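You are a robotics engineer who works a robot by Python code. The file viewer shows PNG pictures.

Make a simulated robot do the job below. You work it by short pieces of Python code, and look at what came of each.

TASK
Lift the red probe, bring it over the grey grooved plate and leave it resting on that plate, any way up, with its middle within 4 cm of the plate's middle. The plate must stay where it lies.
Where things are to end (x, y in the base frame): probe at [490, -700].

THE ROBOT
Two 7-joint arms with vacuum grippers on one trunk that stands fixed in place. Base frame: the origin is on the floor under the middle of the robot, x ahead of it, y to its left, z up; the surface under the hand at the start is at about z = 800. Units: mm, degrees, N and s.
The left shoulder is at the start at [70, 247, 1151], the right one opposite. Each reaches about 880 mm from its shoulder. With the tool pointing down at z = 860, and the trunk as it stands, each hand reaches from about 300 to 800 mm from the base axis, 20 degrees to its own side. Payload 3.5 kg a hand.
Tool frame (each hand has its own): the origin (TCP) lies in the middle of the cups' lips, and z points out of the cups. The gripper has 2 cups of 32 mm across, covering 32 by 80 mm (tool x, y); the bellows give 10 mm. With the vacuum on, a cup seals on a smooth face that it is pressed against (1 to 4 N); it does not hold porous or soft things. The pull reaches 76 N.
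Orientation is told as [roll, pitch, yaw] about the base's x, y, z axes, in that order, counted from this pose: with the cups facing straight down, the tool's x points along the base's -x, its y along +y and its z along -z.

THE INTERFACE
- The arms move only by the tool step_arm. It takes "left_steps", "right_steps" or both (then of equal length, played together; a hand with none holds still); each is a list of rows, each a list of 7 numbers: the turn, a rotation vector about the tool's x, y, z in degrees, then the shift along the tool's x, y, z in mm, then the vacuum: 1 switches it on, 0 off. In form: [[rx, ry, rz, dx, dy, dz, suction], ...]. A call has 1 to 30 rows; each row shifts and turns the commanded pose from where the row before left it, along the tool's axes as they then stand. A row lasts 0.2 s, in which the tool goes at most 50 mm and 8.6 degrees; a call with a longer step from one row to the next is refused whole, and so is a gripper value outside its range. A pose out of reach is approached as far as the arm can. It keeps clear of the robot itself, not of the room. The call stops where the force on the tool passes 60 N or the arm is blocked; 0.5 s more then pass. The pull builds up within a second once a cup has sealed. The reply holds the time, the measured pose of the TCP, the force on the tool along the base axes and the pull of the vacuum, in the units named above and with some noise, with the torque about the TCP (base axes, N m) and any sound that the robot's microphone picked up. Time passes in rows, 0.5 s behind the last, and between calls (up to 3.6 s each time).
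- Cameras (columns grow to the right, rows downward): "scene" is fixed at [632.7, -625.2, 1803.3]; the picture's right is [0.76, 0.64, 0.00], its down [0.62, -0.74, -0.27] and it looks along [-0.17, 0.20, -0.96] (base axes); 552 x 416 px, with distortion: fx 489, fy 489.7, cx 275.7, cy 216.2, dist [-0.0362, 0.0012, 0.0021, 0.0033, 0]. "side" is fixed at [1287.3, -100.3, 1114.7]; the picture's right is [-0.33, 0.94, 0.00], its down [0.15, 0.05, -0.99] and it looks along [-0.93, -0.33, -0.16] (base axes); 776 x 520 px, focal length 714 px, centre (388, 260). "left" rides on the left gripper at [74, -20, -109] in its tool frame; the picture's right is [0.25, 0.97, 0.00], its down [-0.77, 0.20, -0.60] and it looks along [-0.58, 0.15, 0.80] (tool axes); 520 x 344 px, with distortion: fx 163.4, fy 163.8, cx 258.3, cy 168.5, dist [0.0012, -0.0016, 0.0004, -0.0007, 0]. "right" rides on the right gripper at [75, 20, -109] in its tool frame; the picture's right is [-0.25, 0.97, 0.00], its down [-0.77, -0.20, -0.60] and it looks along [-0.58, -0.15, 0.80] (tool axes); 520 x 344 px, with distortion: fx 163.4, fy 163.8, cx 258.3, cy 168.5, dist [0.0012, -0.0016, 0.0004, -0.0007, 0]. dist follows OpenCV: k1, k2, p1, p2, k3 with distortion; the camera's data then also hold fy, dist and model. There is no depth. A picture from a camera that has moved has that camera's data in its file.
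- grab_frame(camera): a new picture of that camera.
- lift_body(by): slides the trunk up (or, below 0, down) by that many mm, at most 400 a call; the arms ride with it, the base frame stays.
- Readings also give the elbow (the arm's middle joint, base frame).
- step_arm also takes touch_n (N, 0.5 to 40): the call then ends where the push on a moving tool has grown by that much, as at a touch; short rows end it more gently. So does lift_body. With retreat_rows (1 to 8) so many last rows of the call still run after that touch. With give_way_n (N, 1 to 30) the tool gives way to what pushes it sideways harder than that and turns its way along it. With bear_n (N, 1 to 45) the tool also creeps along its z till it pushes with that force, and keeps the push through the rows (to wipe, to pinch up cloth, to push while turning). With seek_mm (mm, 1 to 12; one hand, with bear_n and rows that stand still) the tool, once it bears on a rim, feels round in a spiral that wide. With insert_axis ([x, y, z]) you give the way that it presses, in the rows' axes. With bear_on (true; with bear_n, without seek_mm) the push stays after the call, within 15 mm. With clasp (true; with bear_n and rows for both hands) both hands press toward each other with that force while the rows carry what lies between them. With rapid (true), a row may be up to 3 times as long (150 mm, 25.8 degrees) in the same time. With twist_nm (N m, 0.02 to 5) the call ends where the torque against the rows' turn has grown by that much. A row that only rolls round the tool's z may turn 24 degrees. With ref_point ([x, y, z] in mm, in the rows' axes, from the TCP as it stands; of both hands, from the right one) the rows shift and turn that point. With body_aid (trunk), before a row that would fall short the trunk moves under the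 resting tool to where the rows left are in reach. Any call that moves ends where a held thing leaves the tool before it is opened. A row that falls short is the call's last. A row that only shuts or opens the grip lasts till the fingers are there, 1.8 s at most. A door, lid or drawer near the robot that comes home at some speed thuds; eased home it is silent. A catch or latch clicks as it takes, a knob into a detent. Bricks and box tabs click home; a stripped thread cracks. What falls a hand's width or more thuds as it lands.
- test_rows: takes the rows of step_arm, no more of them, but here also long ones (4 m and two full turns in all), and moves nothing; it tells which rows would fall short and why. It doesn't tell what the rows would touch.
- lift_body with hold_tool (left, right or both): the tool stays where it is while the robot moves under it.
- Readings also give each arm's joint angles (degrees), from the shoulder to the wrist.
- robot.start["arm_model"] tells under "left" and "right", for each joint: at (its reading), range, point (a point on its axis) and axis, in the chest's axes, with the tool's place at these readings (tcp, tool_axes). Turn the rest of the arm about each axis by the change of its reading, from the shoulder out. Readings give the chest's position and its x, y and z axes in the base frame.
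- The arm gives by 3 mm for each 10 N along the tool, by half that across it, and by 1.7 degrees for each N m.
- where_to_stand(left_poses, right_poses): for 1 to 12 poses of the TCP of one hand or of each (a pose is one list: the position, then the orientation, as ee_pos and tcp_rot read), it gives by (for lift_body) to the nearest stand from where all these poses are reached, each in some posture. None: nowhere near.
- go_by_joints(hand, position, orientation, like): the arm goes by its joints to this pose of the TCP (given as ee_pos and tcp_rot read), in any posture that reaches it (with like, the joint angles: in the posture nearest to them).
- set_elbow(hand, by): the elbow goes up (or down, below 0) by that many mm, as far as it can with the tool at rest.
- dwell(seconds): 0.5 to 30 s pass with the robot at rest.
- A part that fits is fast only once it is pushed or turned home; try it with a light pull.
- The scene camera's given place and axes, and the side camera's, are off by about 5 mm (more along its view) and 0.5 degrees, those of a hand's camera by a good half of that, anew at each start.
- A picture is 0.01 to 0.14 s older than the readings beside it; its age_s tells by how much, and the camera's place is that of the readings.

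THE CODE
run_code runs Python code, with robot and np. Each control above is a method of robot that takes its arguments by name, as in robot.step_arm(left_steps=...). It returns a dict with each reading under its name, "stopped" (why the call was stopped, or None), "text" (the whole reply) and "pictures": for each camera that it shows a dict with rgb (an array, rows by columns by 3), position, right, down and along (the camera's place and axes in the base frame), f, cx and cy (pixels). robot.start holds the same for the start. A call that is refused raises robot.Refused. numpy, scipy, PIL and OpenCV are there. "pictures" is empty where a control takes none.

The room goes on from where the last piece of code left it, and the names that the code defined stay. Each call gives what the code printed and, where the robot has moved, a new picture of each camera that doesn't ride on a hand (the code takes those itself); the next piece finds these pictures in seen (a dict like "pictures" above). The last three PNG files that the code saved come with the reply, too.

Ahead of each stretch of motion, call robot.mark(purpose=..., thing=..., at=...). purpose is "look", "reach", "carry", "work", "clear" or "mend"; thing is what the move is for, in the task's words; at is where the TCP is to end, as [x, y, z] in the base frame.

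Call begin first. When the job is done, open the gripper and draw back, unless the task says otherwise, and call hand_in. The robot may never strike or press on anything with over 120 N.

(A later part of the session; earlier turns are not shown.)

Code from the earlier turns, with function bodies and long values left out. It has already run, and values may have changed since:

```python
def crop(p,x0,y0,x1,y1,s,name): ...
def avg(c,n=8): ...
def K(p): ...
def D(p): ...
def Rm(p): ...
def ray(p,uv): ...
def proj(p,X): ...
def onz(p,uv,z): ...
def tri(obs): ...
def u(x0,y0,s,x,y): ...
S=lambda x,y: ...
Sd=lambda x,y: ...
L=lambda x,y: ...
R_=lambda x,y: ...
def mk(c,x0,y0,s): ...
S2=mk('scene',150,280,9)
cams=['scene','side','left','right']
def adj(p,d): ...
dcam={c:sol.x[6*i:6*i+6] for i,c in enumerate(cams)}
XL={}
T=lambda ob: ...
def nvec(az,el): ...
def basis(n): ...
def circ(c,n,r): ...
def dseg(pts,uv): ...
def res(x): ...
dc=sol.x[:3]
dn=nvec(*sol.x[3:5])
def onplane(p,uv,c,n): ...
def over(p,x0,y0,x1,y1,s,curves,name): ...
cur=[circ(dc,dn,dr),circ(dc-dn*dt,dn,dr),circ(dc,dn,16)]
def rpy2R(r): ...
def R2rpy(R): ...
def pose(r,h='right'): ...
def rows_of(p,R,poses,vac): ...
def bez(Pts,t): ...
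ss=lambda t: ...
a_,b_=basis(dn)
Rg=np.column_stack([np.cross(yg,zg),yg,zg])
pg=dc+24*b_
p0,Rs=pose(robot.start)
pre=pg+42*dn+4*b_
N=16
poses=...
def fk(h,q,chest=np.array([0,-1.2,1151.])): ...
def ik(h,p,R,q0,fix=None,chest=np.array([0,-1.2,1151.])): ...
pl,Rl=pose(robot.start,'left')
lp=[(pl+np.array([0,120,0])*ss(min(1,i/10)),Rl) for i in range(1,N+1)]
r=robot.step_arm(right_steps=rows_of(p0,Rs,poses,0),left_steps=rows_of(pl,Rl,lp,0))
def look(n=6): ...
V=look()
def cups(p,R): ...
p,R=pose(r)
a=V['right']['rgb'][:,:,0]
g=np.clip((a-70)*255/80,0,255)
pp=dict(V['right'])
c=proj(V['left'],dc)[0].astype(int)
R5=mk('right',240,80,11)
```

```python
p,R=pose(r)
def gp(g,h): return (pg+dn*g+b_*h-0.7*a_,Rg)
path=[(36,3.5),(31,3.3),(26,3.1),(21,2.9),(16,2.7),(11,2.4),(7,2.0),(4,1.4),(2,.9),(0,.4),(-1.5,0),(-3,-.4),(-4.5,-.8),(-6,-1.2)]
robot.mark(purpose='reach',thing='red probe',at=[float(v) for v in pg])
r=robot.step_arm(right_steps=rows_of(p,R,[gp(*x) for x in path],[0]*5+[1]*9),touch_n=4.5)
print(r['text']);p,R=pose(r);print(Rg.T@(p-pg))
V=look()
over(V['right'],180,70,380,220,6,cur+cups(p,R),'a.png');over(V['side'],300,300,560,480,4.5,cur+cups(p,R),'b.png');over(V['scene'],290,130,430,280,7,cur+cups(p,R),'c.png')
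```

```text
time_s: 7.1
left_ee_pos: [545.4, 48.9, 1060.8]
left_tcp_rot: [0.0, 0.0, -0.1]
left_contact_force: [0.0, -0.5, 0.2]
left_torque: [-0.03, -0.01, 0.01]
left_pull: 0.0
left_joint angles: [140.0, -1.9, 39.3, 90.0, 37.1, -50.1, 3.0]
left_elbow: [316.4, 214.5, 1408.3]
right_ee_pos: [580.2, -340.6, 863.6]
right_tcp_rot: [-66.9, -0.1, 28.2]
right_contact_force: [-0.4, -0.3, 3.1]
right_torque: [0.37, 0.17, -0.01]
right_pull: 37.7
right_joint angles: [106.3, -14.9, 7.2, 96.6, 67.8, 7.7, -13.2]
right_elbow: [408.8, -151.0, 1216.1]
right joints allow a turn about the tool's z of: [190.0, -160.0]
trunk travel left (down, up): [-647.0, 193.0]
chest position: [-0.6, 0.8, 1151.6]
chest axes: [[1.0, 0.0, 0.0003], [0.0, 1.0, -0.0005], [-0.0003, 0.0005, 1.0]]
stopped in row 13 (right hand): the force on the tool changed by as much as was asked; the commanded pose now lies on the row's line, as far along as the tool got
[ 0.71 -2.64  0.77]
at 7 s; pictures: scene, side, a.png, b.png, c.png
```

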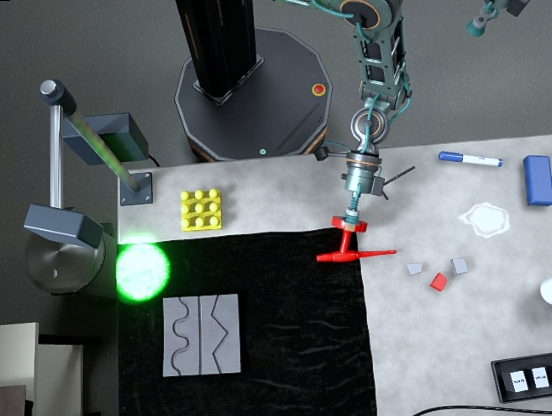

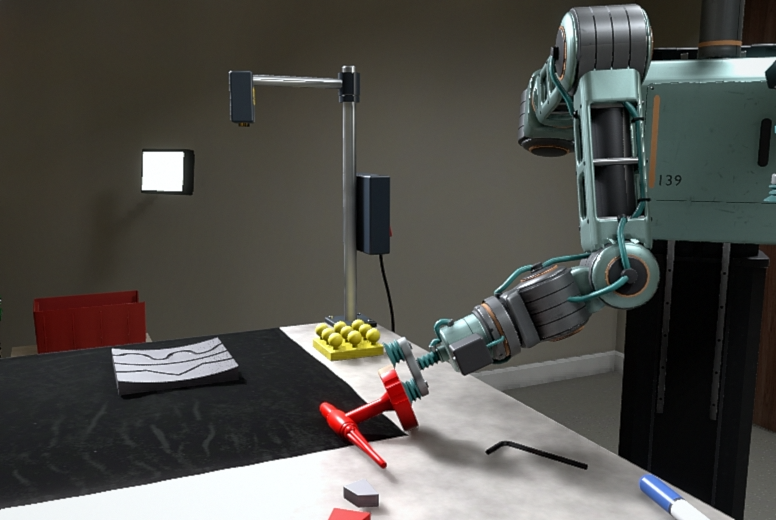

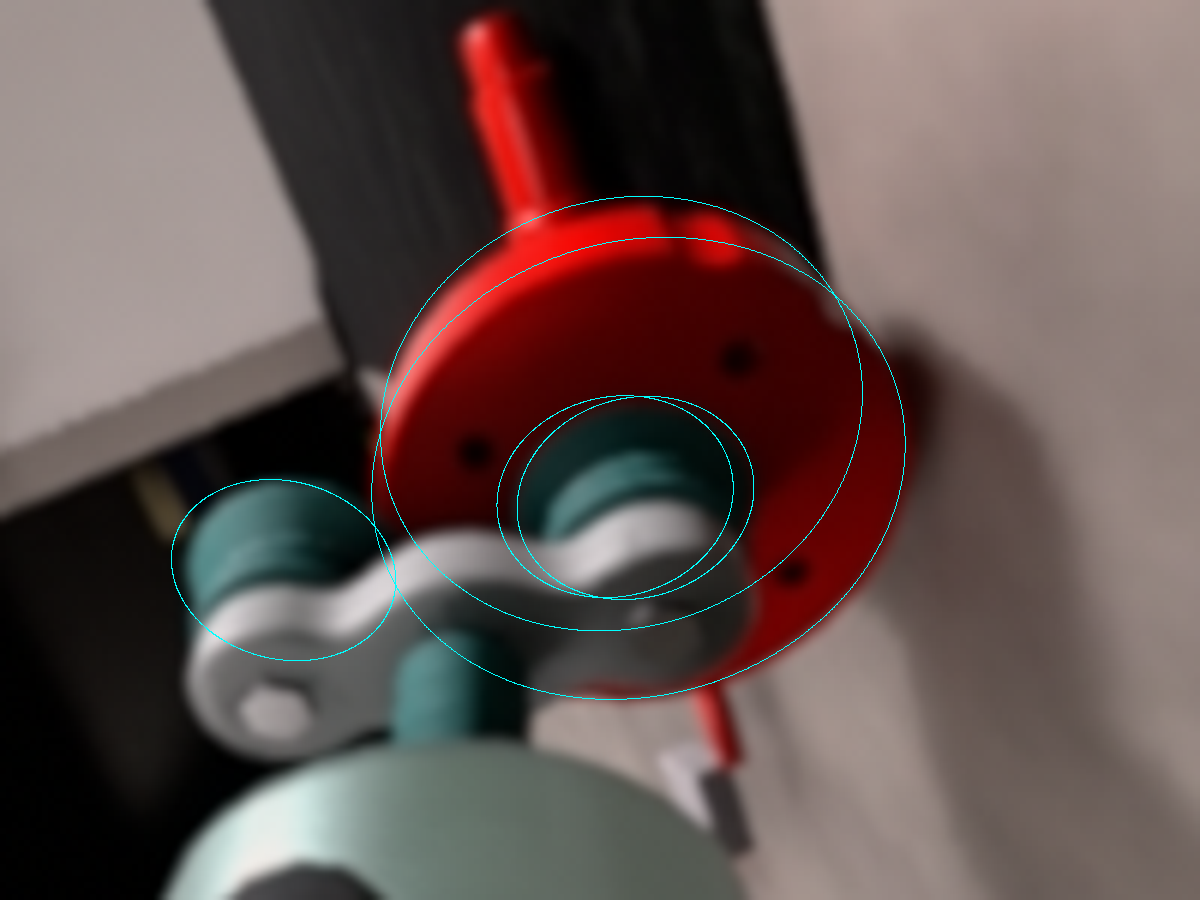

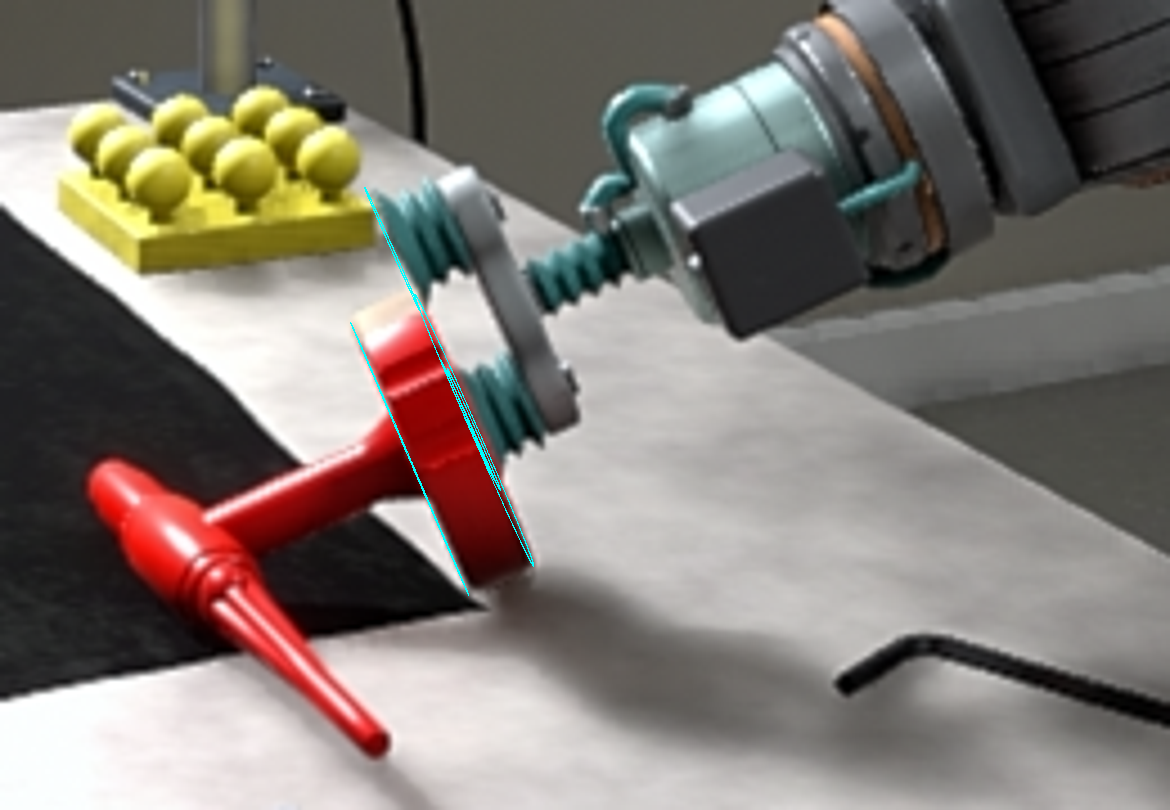

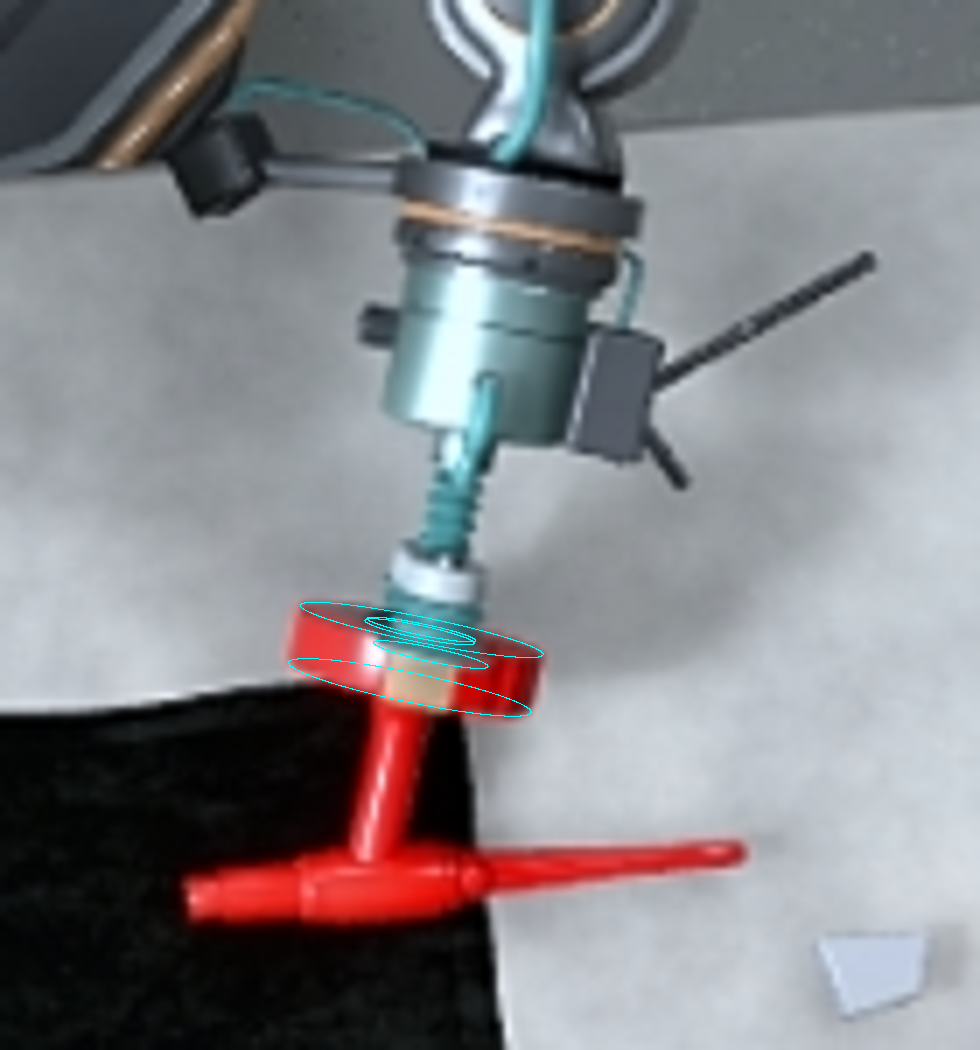

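```python
p,R=pose(r);pgr,Rgr=p.copy(),R.copy()
sh=np.array([-113,-341,11.]);goal=p+sh
end=goal+[0,0,18]
ctl=[p,p+[0,0,70],p+[0,0,110],end+[0,0,75],end+[0,0,40],end]
tt=np.linspace(0,1,400);C=np.array([bez(ctl,t) for t in tt]);s=np.r_[0,np.cumsum(np.linalg.norm(np.diff(C,axis=0),axis=1))]
N=22
poses=[(bez(ctl,np.interp(ss(i/N)*s[-1],s,tt)),R) for i in range(1,N+1)]
rows=rows_of(p,R,poses,1)
t=robot.test_rows(right_steps=rows)['text'];print(t)
if t.startswith('every'):
    robot.mark(purpose='carry',thing='red probe',at=[float(v) for v in goal])
    r=robot.step_arm(right_steps=rows)
    print(r['text']);p,R=pose(r);print(p-goal)
    V=look()
    crop(V['right'],0,0,520,344,2,'a.png');crop(V['side'],90,250,400,420,4,'b.png');crop(V['scene'],140,240,290,400,7,'c.png')
```

```text
every row is in reach
time_s: 12.4
left_ee_pos: [545.8, 48.4, 1060.7]
left_tcp_rot: [0.0, 0.0, -0.1]
left_contact_force: [-0.4, -0.8, -0.2]
left_torque: [0.01, -0.03, 0.03]
left_pull: 0.0
left_joint angles: [140.0, -1.9, 39.3, 90.0, 37.1, -50.1, 3.0]
left_elbow: [316.4, 214.5, 1408.3]
right_ee_pos: [468.3, -679.8, 893.4]
right_tcp_rot: [-67.5, 0.0, 28.4]
right_contact_force: [0.0, -0.1, -1.2]
right_torque: [0.52, 0.34, 0.02]
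right_pull: 37.5
right_joint angles: [116.5, 24.8, -21.8, 106.2, 35.5, 46.6, -41.0]
right_elbow: [372.6, -406.6, 1269.8]
right joints allow a turn about the tool's z of: [290.0, -240.0]
trunk travel left (down, up): [-647.0, 193.0]
chest position: [-0.1, 0.3, 1151.7]
chest axes: [[1.0, 0.0, -0.0001], [0.0, 1.0, 0.0], [0.0001, 0.0, 1.0]]
[ 1.1  1.8 18.8]
at 12 s; pictures: scene, side, a.png, b.png, c.png
```

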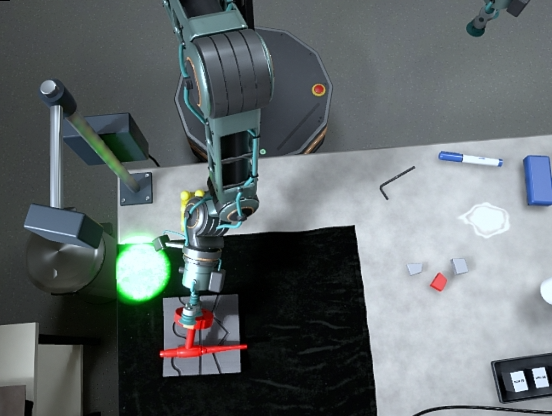

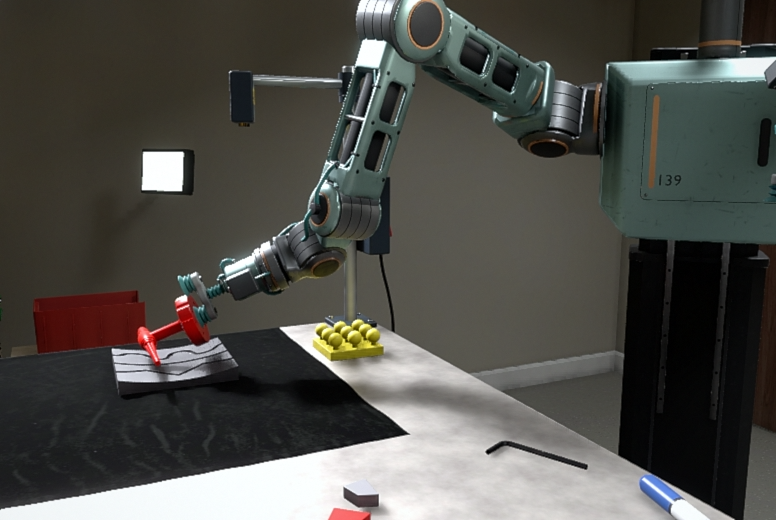

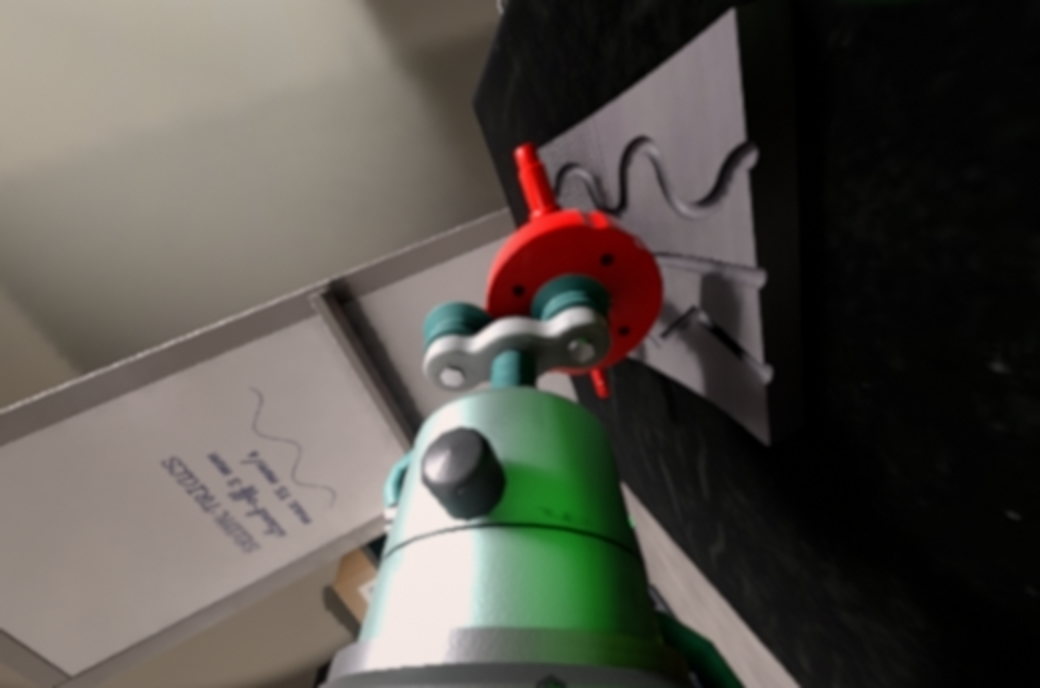

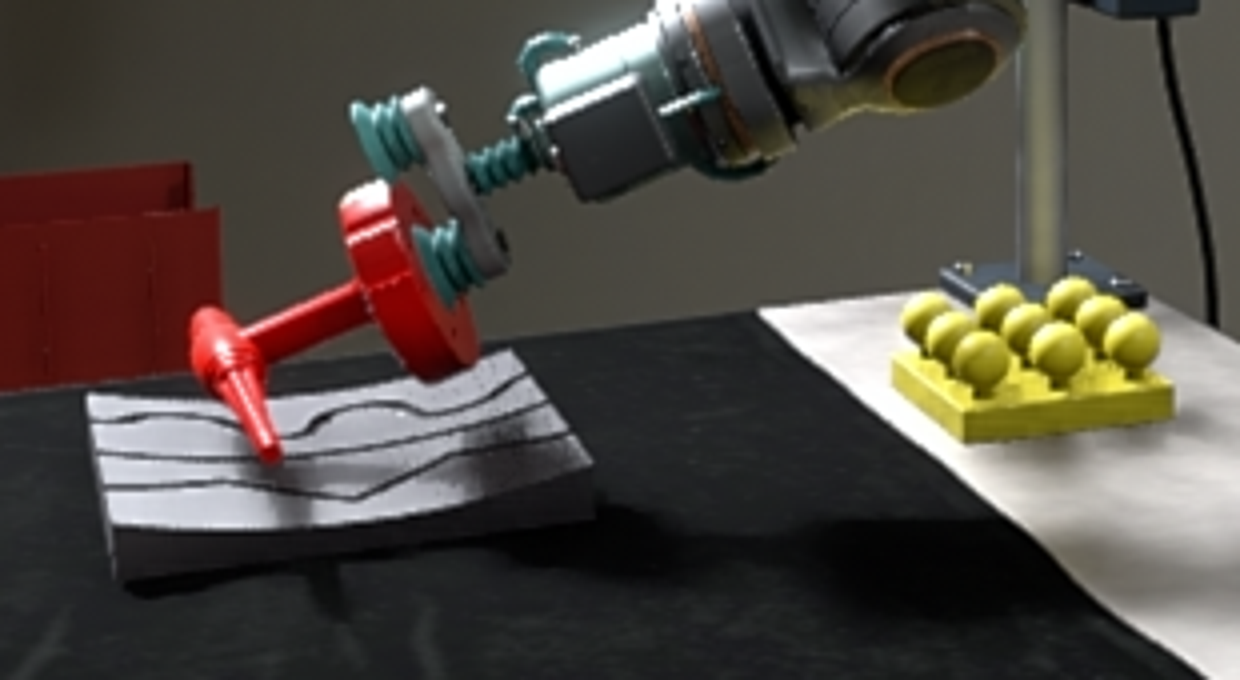

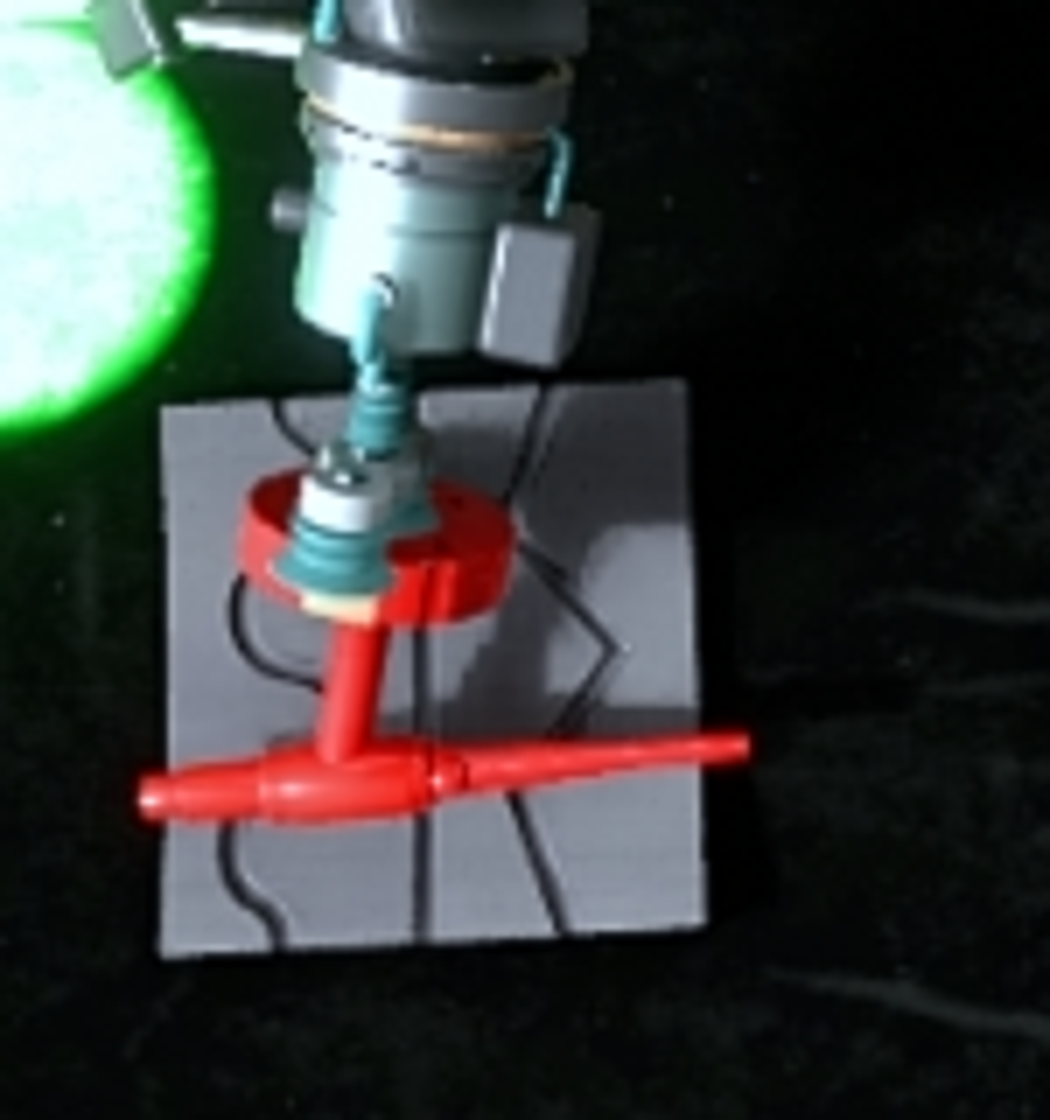

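```python
p,R=pose(r)
dz=np.cumsum([3,4,4,3,2,1.5,1.5,1,1,1,1,1,1,1])
robot.mark(purpose='carry',thing='red probe',at=[float(v) for v in goal])
r=robot.step_arm(right_steps=rows_of(p,R,[(p-[0,0,d],R) for d in dz],1),touch_n=2.5)
print(r['text']);p,R=pose(r);print(p-goal)
V=look()
crop(V['right'],220,30,420,240,5,'a.png');crop(V['side'],100,270,280,410,7,'b.png');crop(V['scene'],140,240,290,400,7,'c.png')
```

```text
time_s: 14.9
left_ee_pos: [545.7, 48.7, 1060.7]
left_tcp_rot: [0.0, 0.0, -0.1]
left_contact_force: [0.0, 0.0, 0.6]
left_torque: [0.05, 0.0, -0.01]
left_pull: 0.0
left_joint angles: [140.0, -1.9, 39.3, 90.0, 37.1, -50.1, 3.0]
left_elbow: [316.4, 214.5, 1408.3]
right_ee_pos: [467.9, -679.9, 875.5]
right_tcp_rot: [-67.6, 0.0, 28.4]
right_contact_force: [-0.8, 0.5, 1.2]
right_torque: [0.54, 0.27, 0.0]
right_pull: 38.2
right_joint angles: [113.2, 25.3, -20.0, 104.4, 36.9, 47.2, -39.3]
right_elbow: [375.1, -408.2, 1253.4]
right joints allow a turn about the tool's z of: [300.0, -240.0]
trunk travel left (down, up): [-647.0, 193.0]
chest position: [-0.3, 0.5, 1151.7]
chest axes: [[1.0, 0.0, 0.0], [0.0, 1.0, -0.0003], [0.0, 0.0003, 1.0]]
stopped in row 10 (right hand): the force on the tool changed by as much as was asked; the commanded pose now lies on the row's line, as far along as the tool got
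[0.7 1.7 0.9]
at 15 s; pictures: scene, side, a.png, b.png, c.png
```

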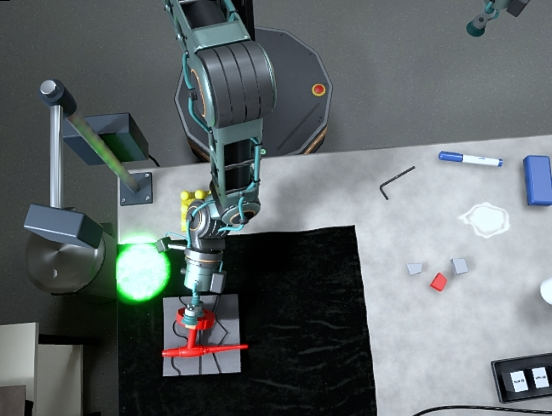

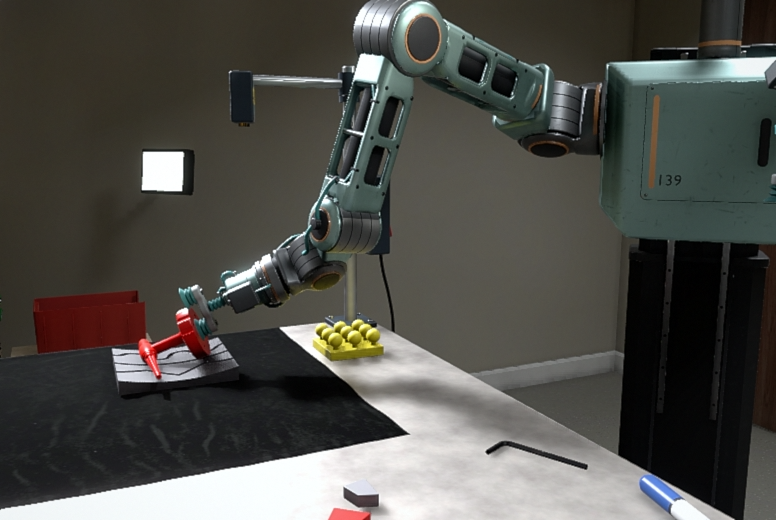

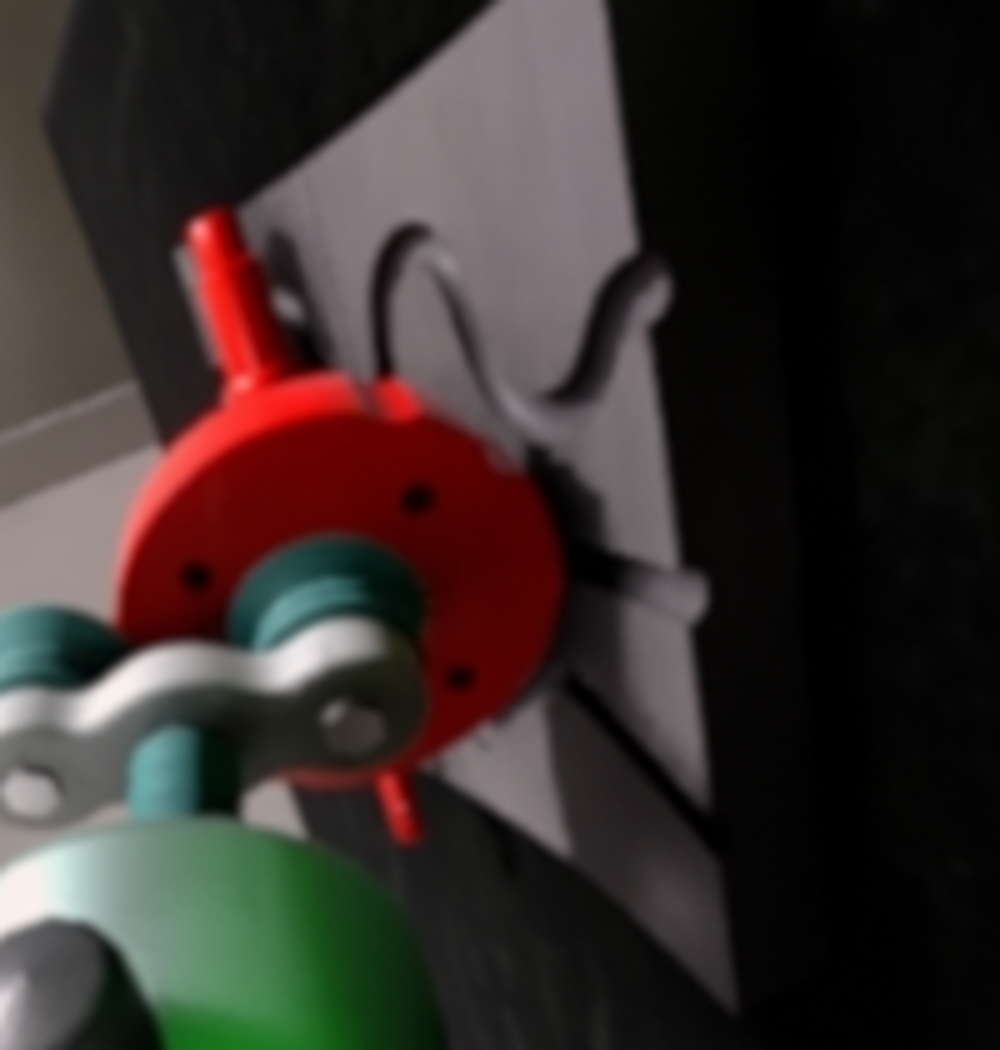

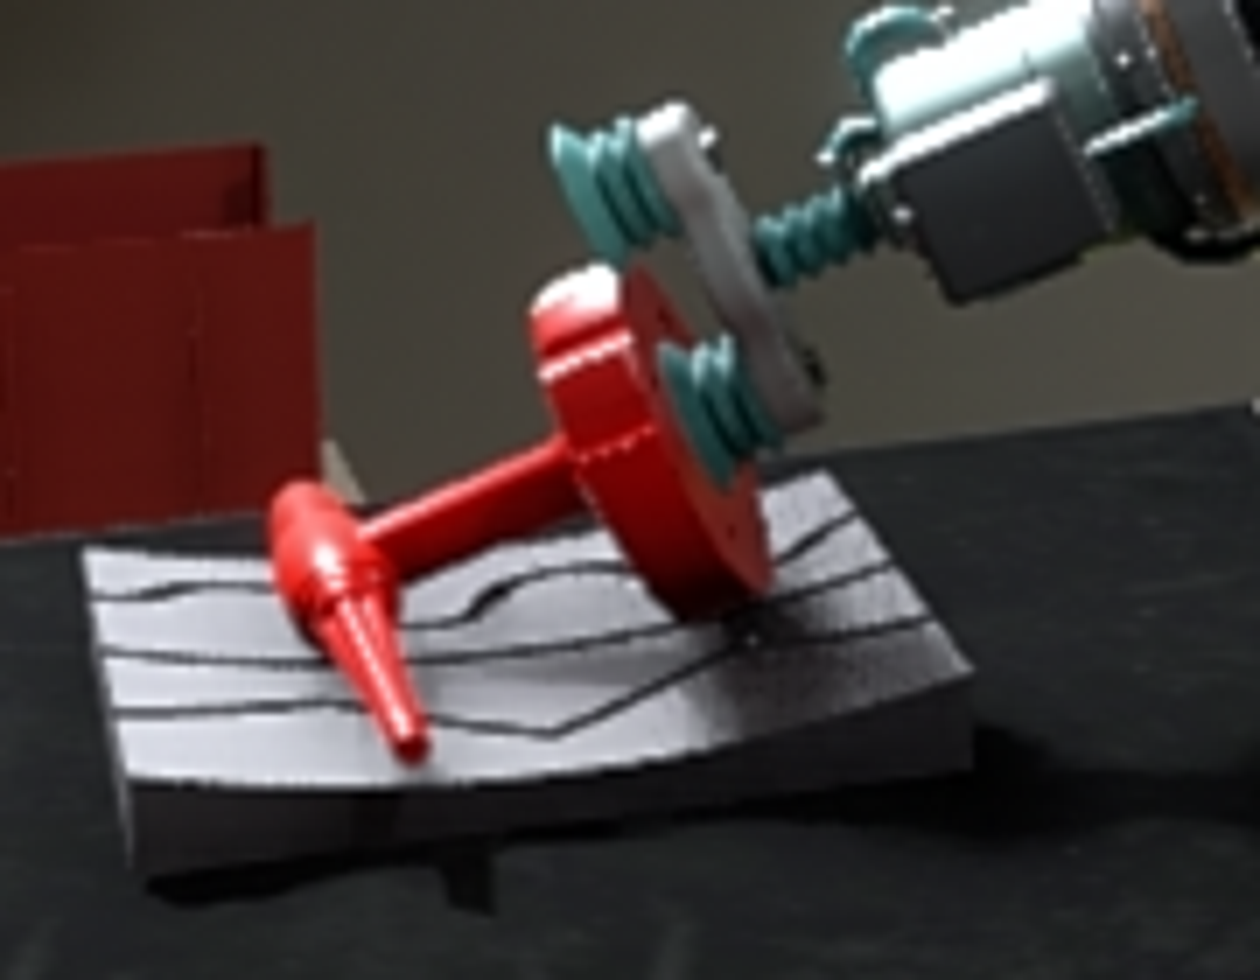

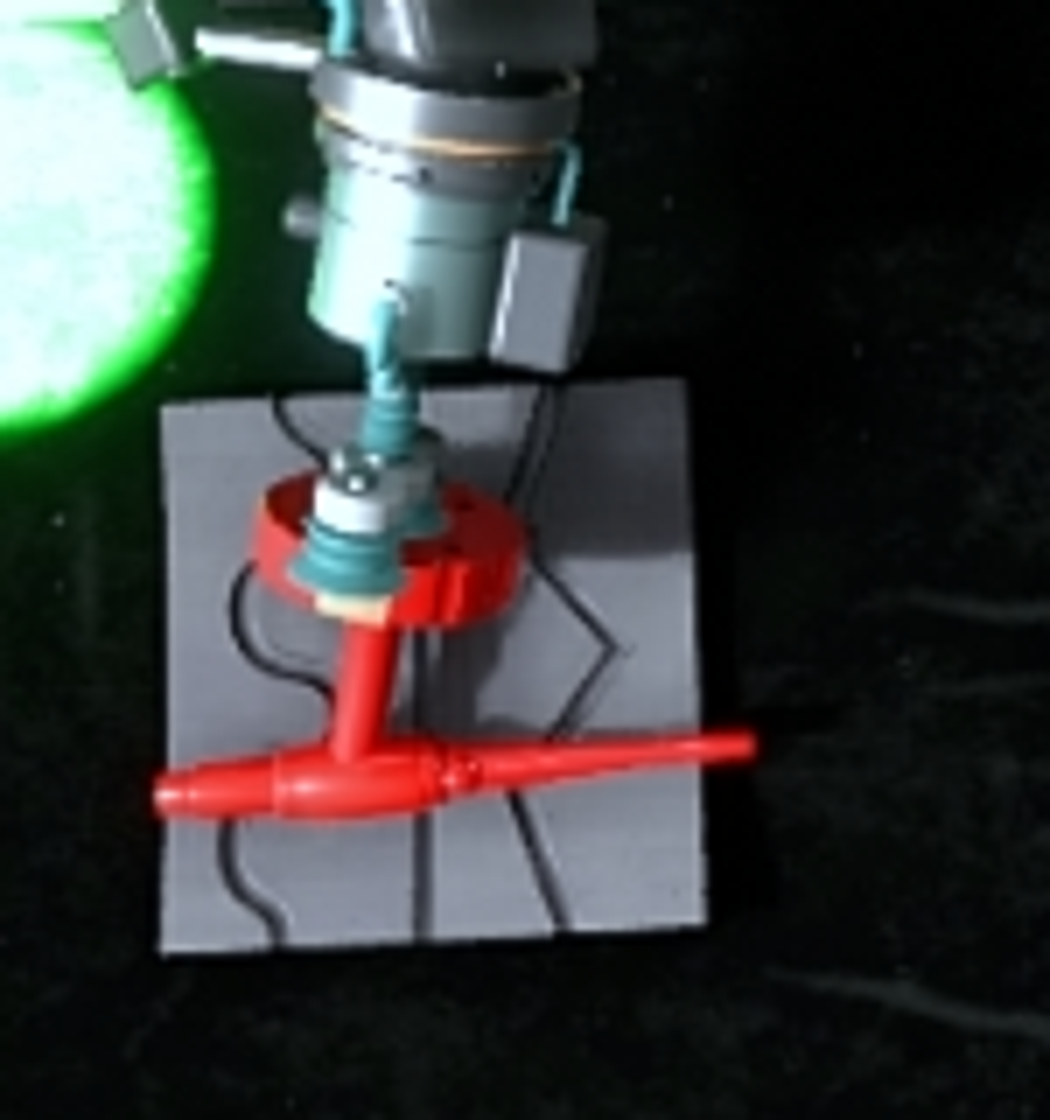

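```python
p,R=pose(r)
end=p+dn*60+[0,0,60]
ctl=[p,p+dn*25,p+dn*55+[0,0,10],end]
N=10
poses=[(p,R)]*4+[(bez(ctl,ss(i/N)),R) for i in range(1,N+1)]
rows=rows_of(p,R,poses,0)
t=robot.test_rows(right_steps=rows)['text'];print(t)
if t.startswith('every'):
    robot.mark(purpose='clear',thing='red probe',at=[float(v) for v in end])
    r=robot.step_arm(right_steps=rows)
    print(r['text']);p,R=pose(r)
    V=look()
    crop(V['right'],220,30,420,240,5,'a.png');crop(V['side'],100,270,280,410,7,'b.png');crop(V['scene'],150,280,260,390,9,'c.png')
```

```text
every row is in reach
time_s: 18.9
left_ee_pos: [545.6, 49.3, 1060.5]
left_tcp_rot: [0.0, 0.0, -0.1]
left_contact_force: [-0.5, -0.5, 0.2]
left_torque: [0.0, 0.04, -0.01]
left_pull: 0.0
left_joint angles: [140.0, -1.9, 39.3, 90.0, 37.1, -50.1, 3.0]
left_elbow: [316.4, 214.5, 1408.3]
right_ee_pos: [440.5, -631.7, 957.9]
right_tcp_rot: [-67.6, 0.0, 28.4]
right_contact_force: [0.1, 0.1, 0.7]
right_torque: [0.05, 0.0, 0.01]
right_pull: 0.0
right_joint angles: [128.1, 19.9, -21.4, 121.3, 44.0, 47.7, -35.2]
right_elbow: [349.6, -381.3, 1331.6]
right joints allow a turn about the tool's z of: [230.0, -200.0]
trunk travel left (down, up): [-647.0, 193.0]
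chest position: [-0.2, -1.0, 1150.0]
chest axes: [[1.0, 0.0, -0.0002], [0.0, 1.0, 0.0002], [0.0002, -0.0002, 1.0]]
at 19 s; pictures: scene, side, a.png, b.png, c.png
```

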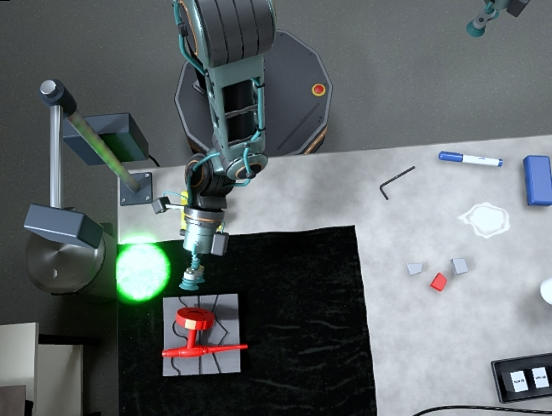

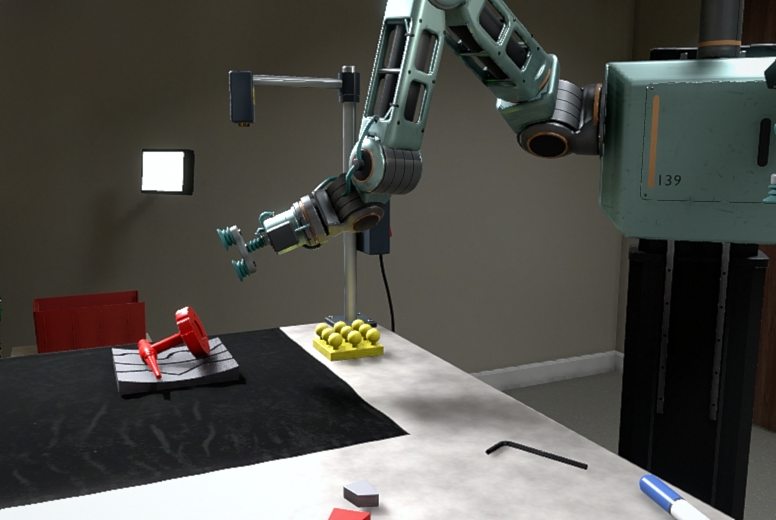

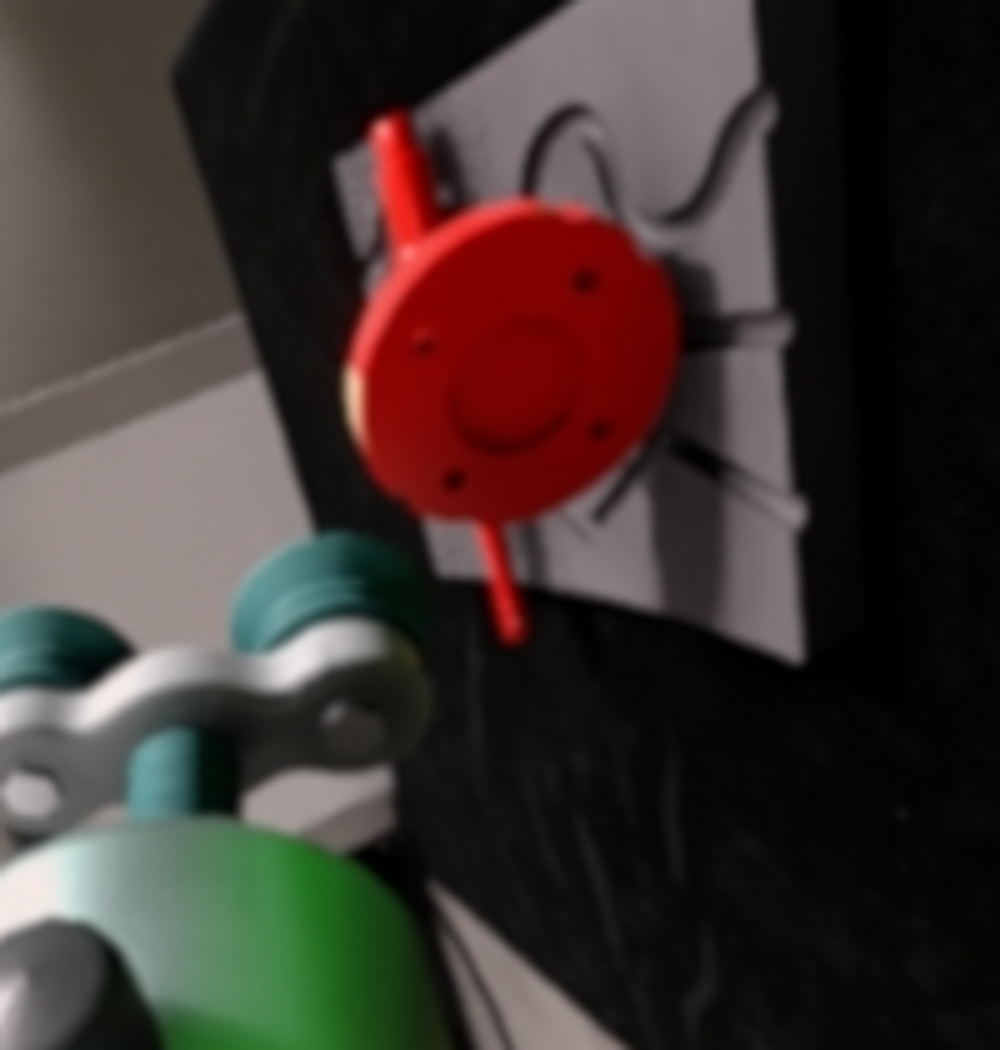

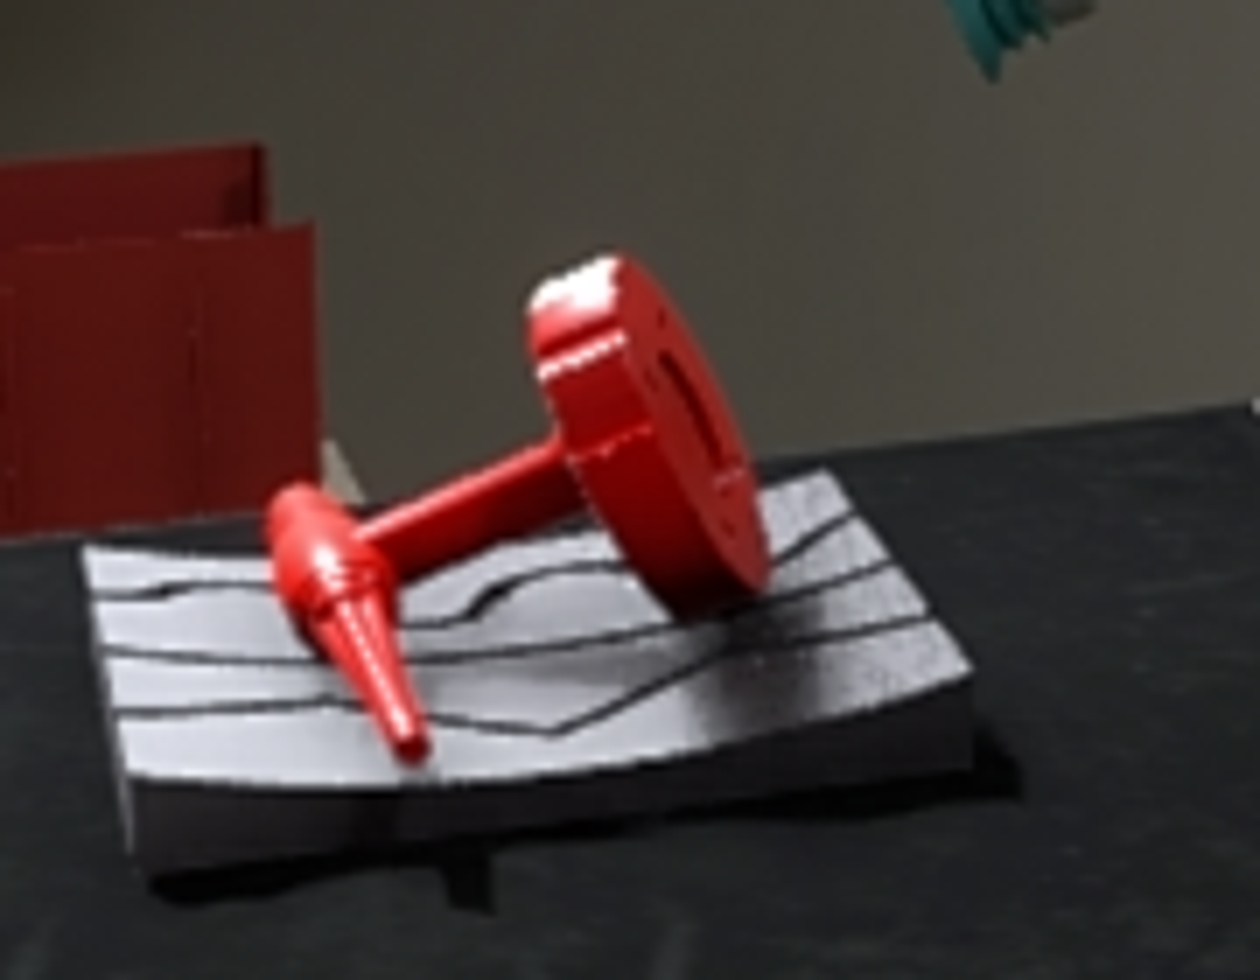

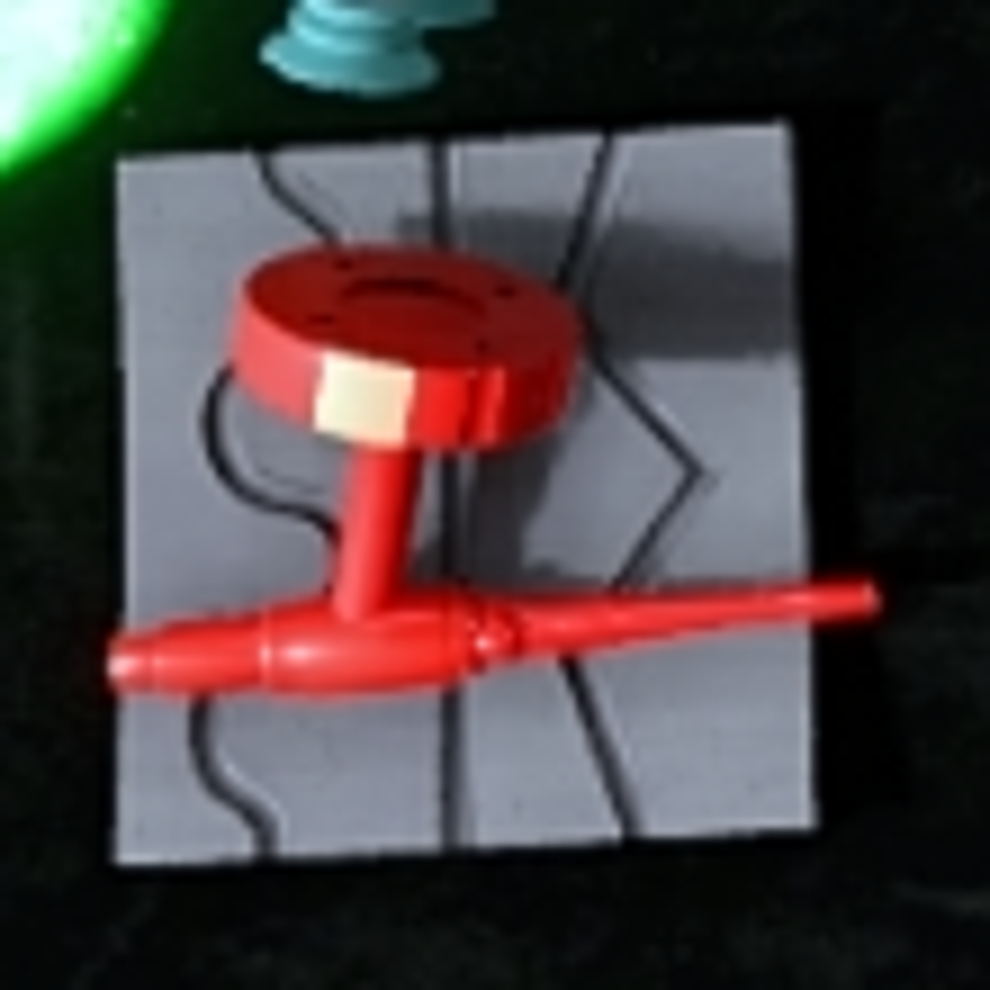

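```python
D6=mk('side',100,270,7);R6=mk('right',220,30,5)
TV=lambda ob:tri([(V[c],uv) for c,uv in ob])[0]
tip=TV([S2(878,597),D6(412,748),R6(514,640)]);butt=TV([S2(107,665),D6(295,502),R6(390,118)]);face=TV([S2(413,305),D6(690,410),R6(516,383)])
print(tip,butt,face)
hd=np.array([0.477,-0.879,0]);w=np.array([0.879,0.477,0])
for nm,m in(('box middle',face+48.5*.924*hd+26.5*w),('mass middle (est.)',face+31*.924*hd+3*w)):
    print(nm,m[:2],np.linalg.norm(m[:2]-[490,-700]))
for n,uv in(('pA',S2(116,158)),('pB',S2(790,121)),('pC',S2(818,828)),('pD',S2(113,865))):
    print(n,onz(V['scene'],uv[1],XL[n][2])-XL[n])
W=look()
d=np.abs(W['scene']['rgb']-V['scene']['rgb'])[290:380,155:255];print('change between pictures',d.mean(),d.max())
```

```text
[ 577.63 -654.33  823.56] [ 459.67 -772.18  824.26] [ 463.41 -671.87  853.81]
box middle [ 508.08 -698.62] 18.133115131240448
mass middle (est.) [ 479.71 -695.61] 11.185856539766666
pA [0.02 0.32 0.  ]
pB [-0.73  0.14  0.  ]
pC [-0.87  0.28  0.  ]
pD [-0.39  1.07  0.  ]
change between pictures 0.3408703703703703 1.833333333333334
at 19 s; pictures: none, as the robot has not moved
```

Request:
hand_in()

```text
Handed in.
```

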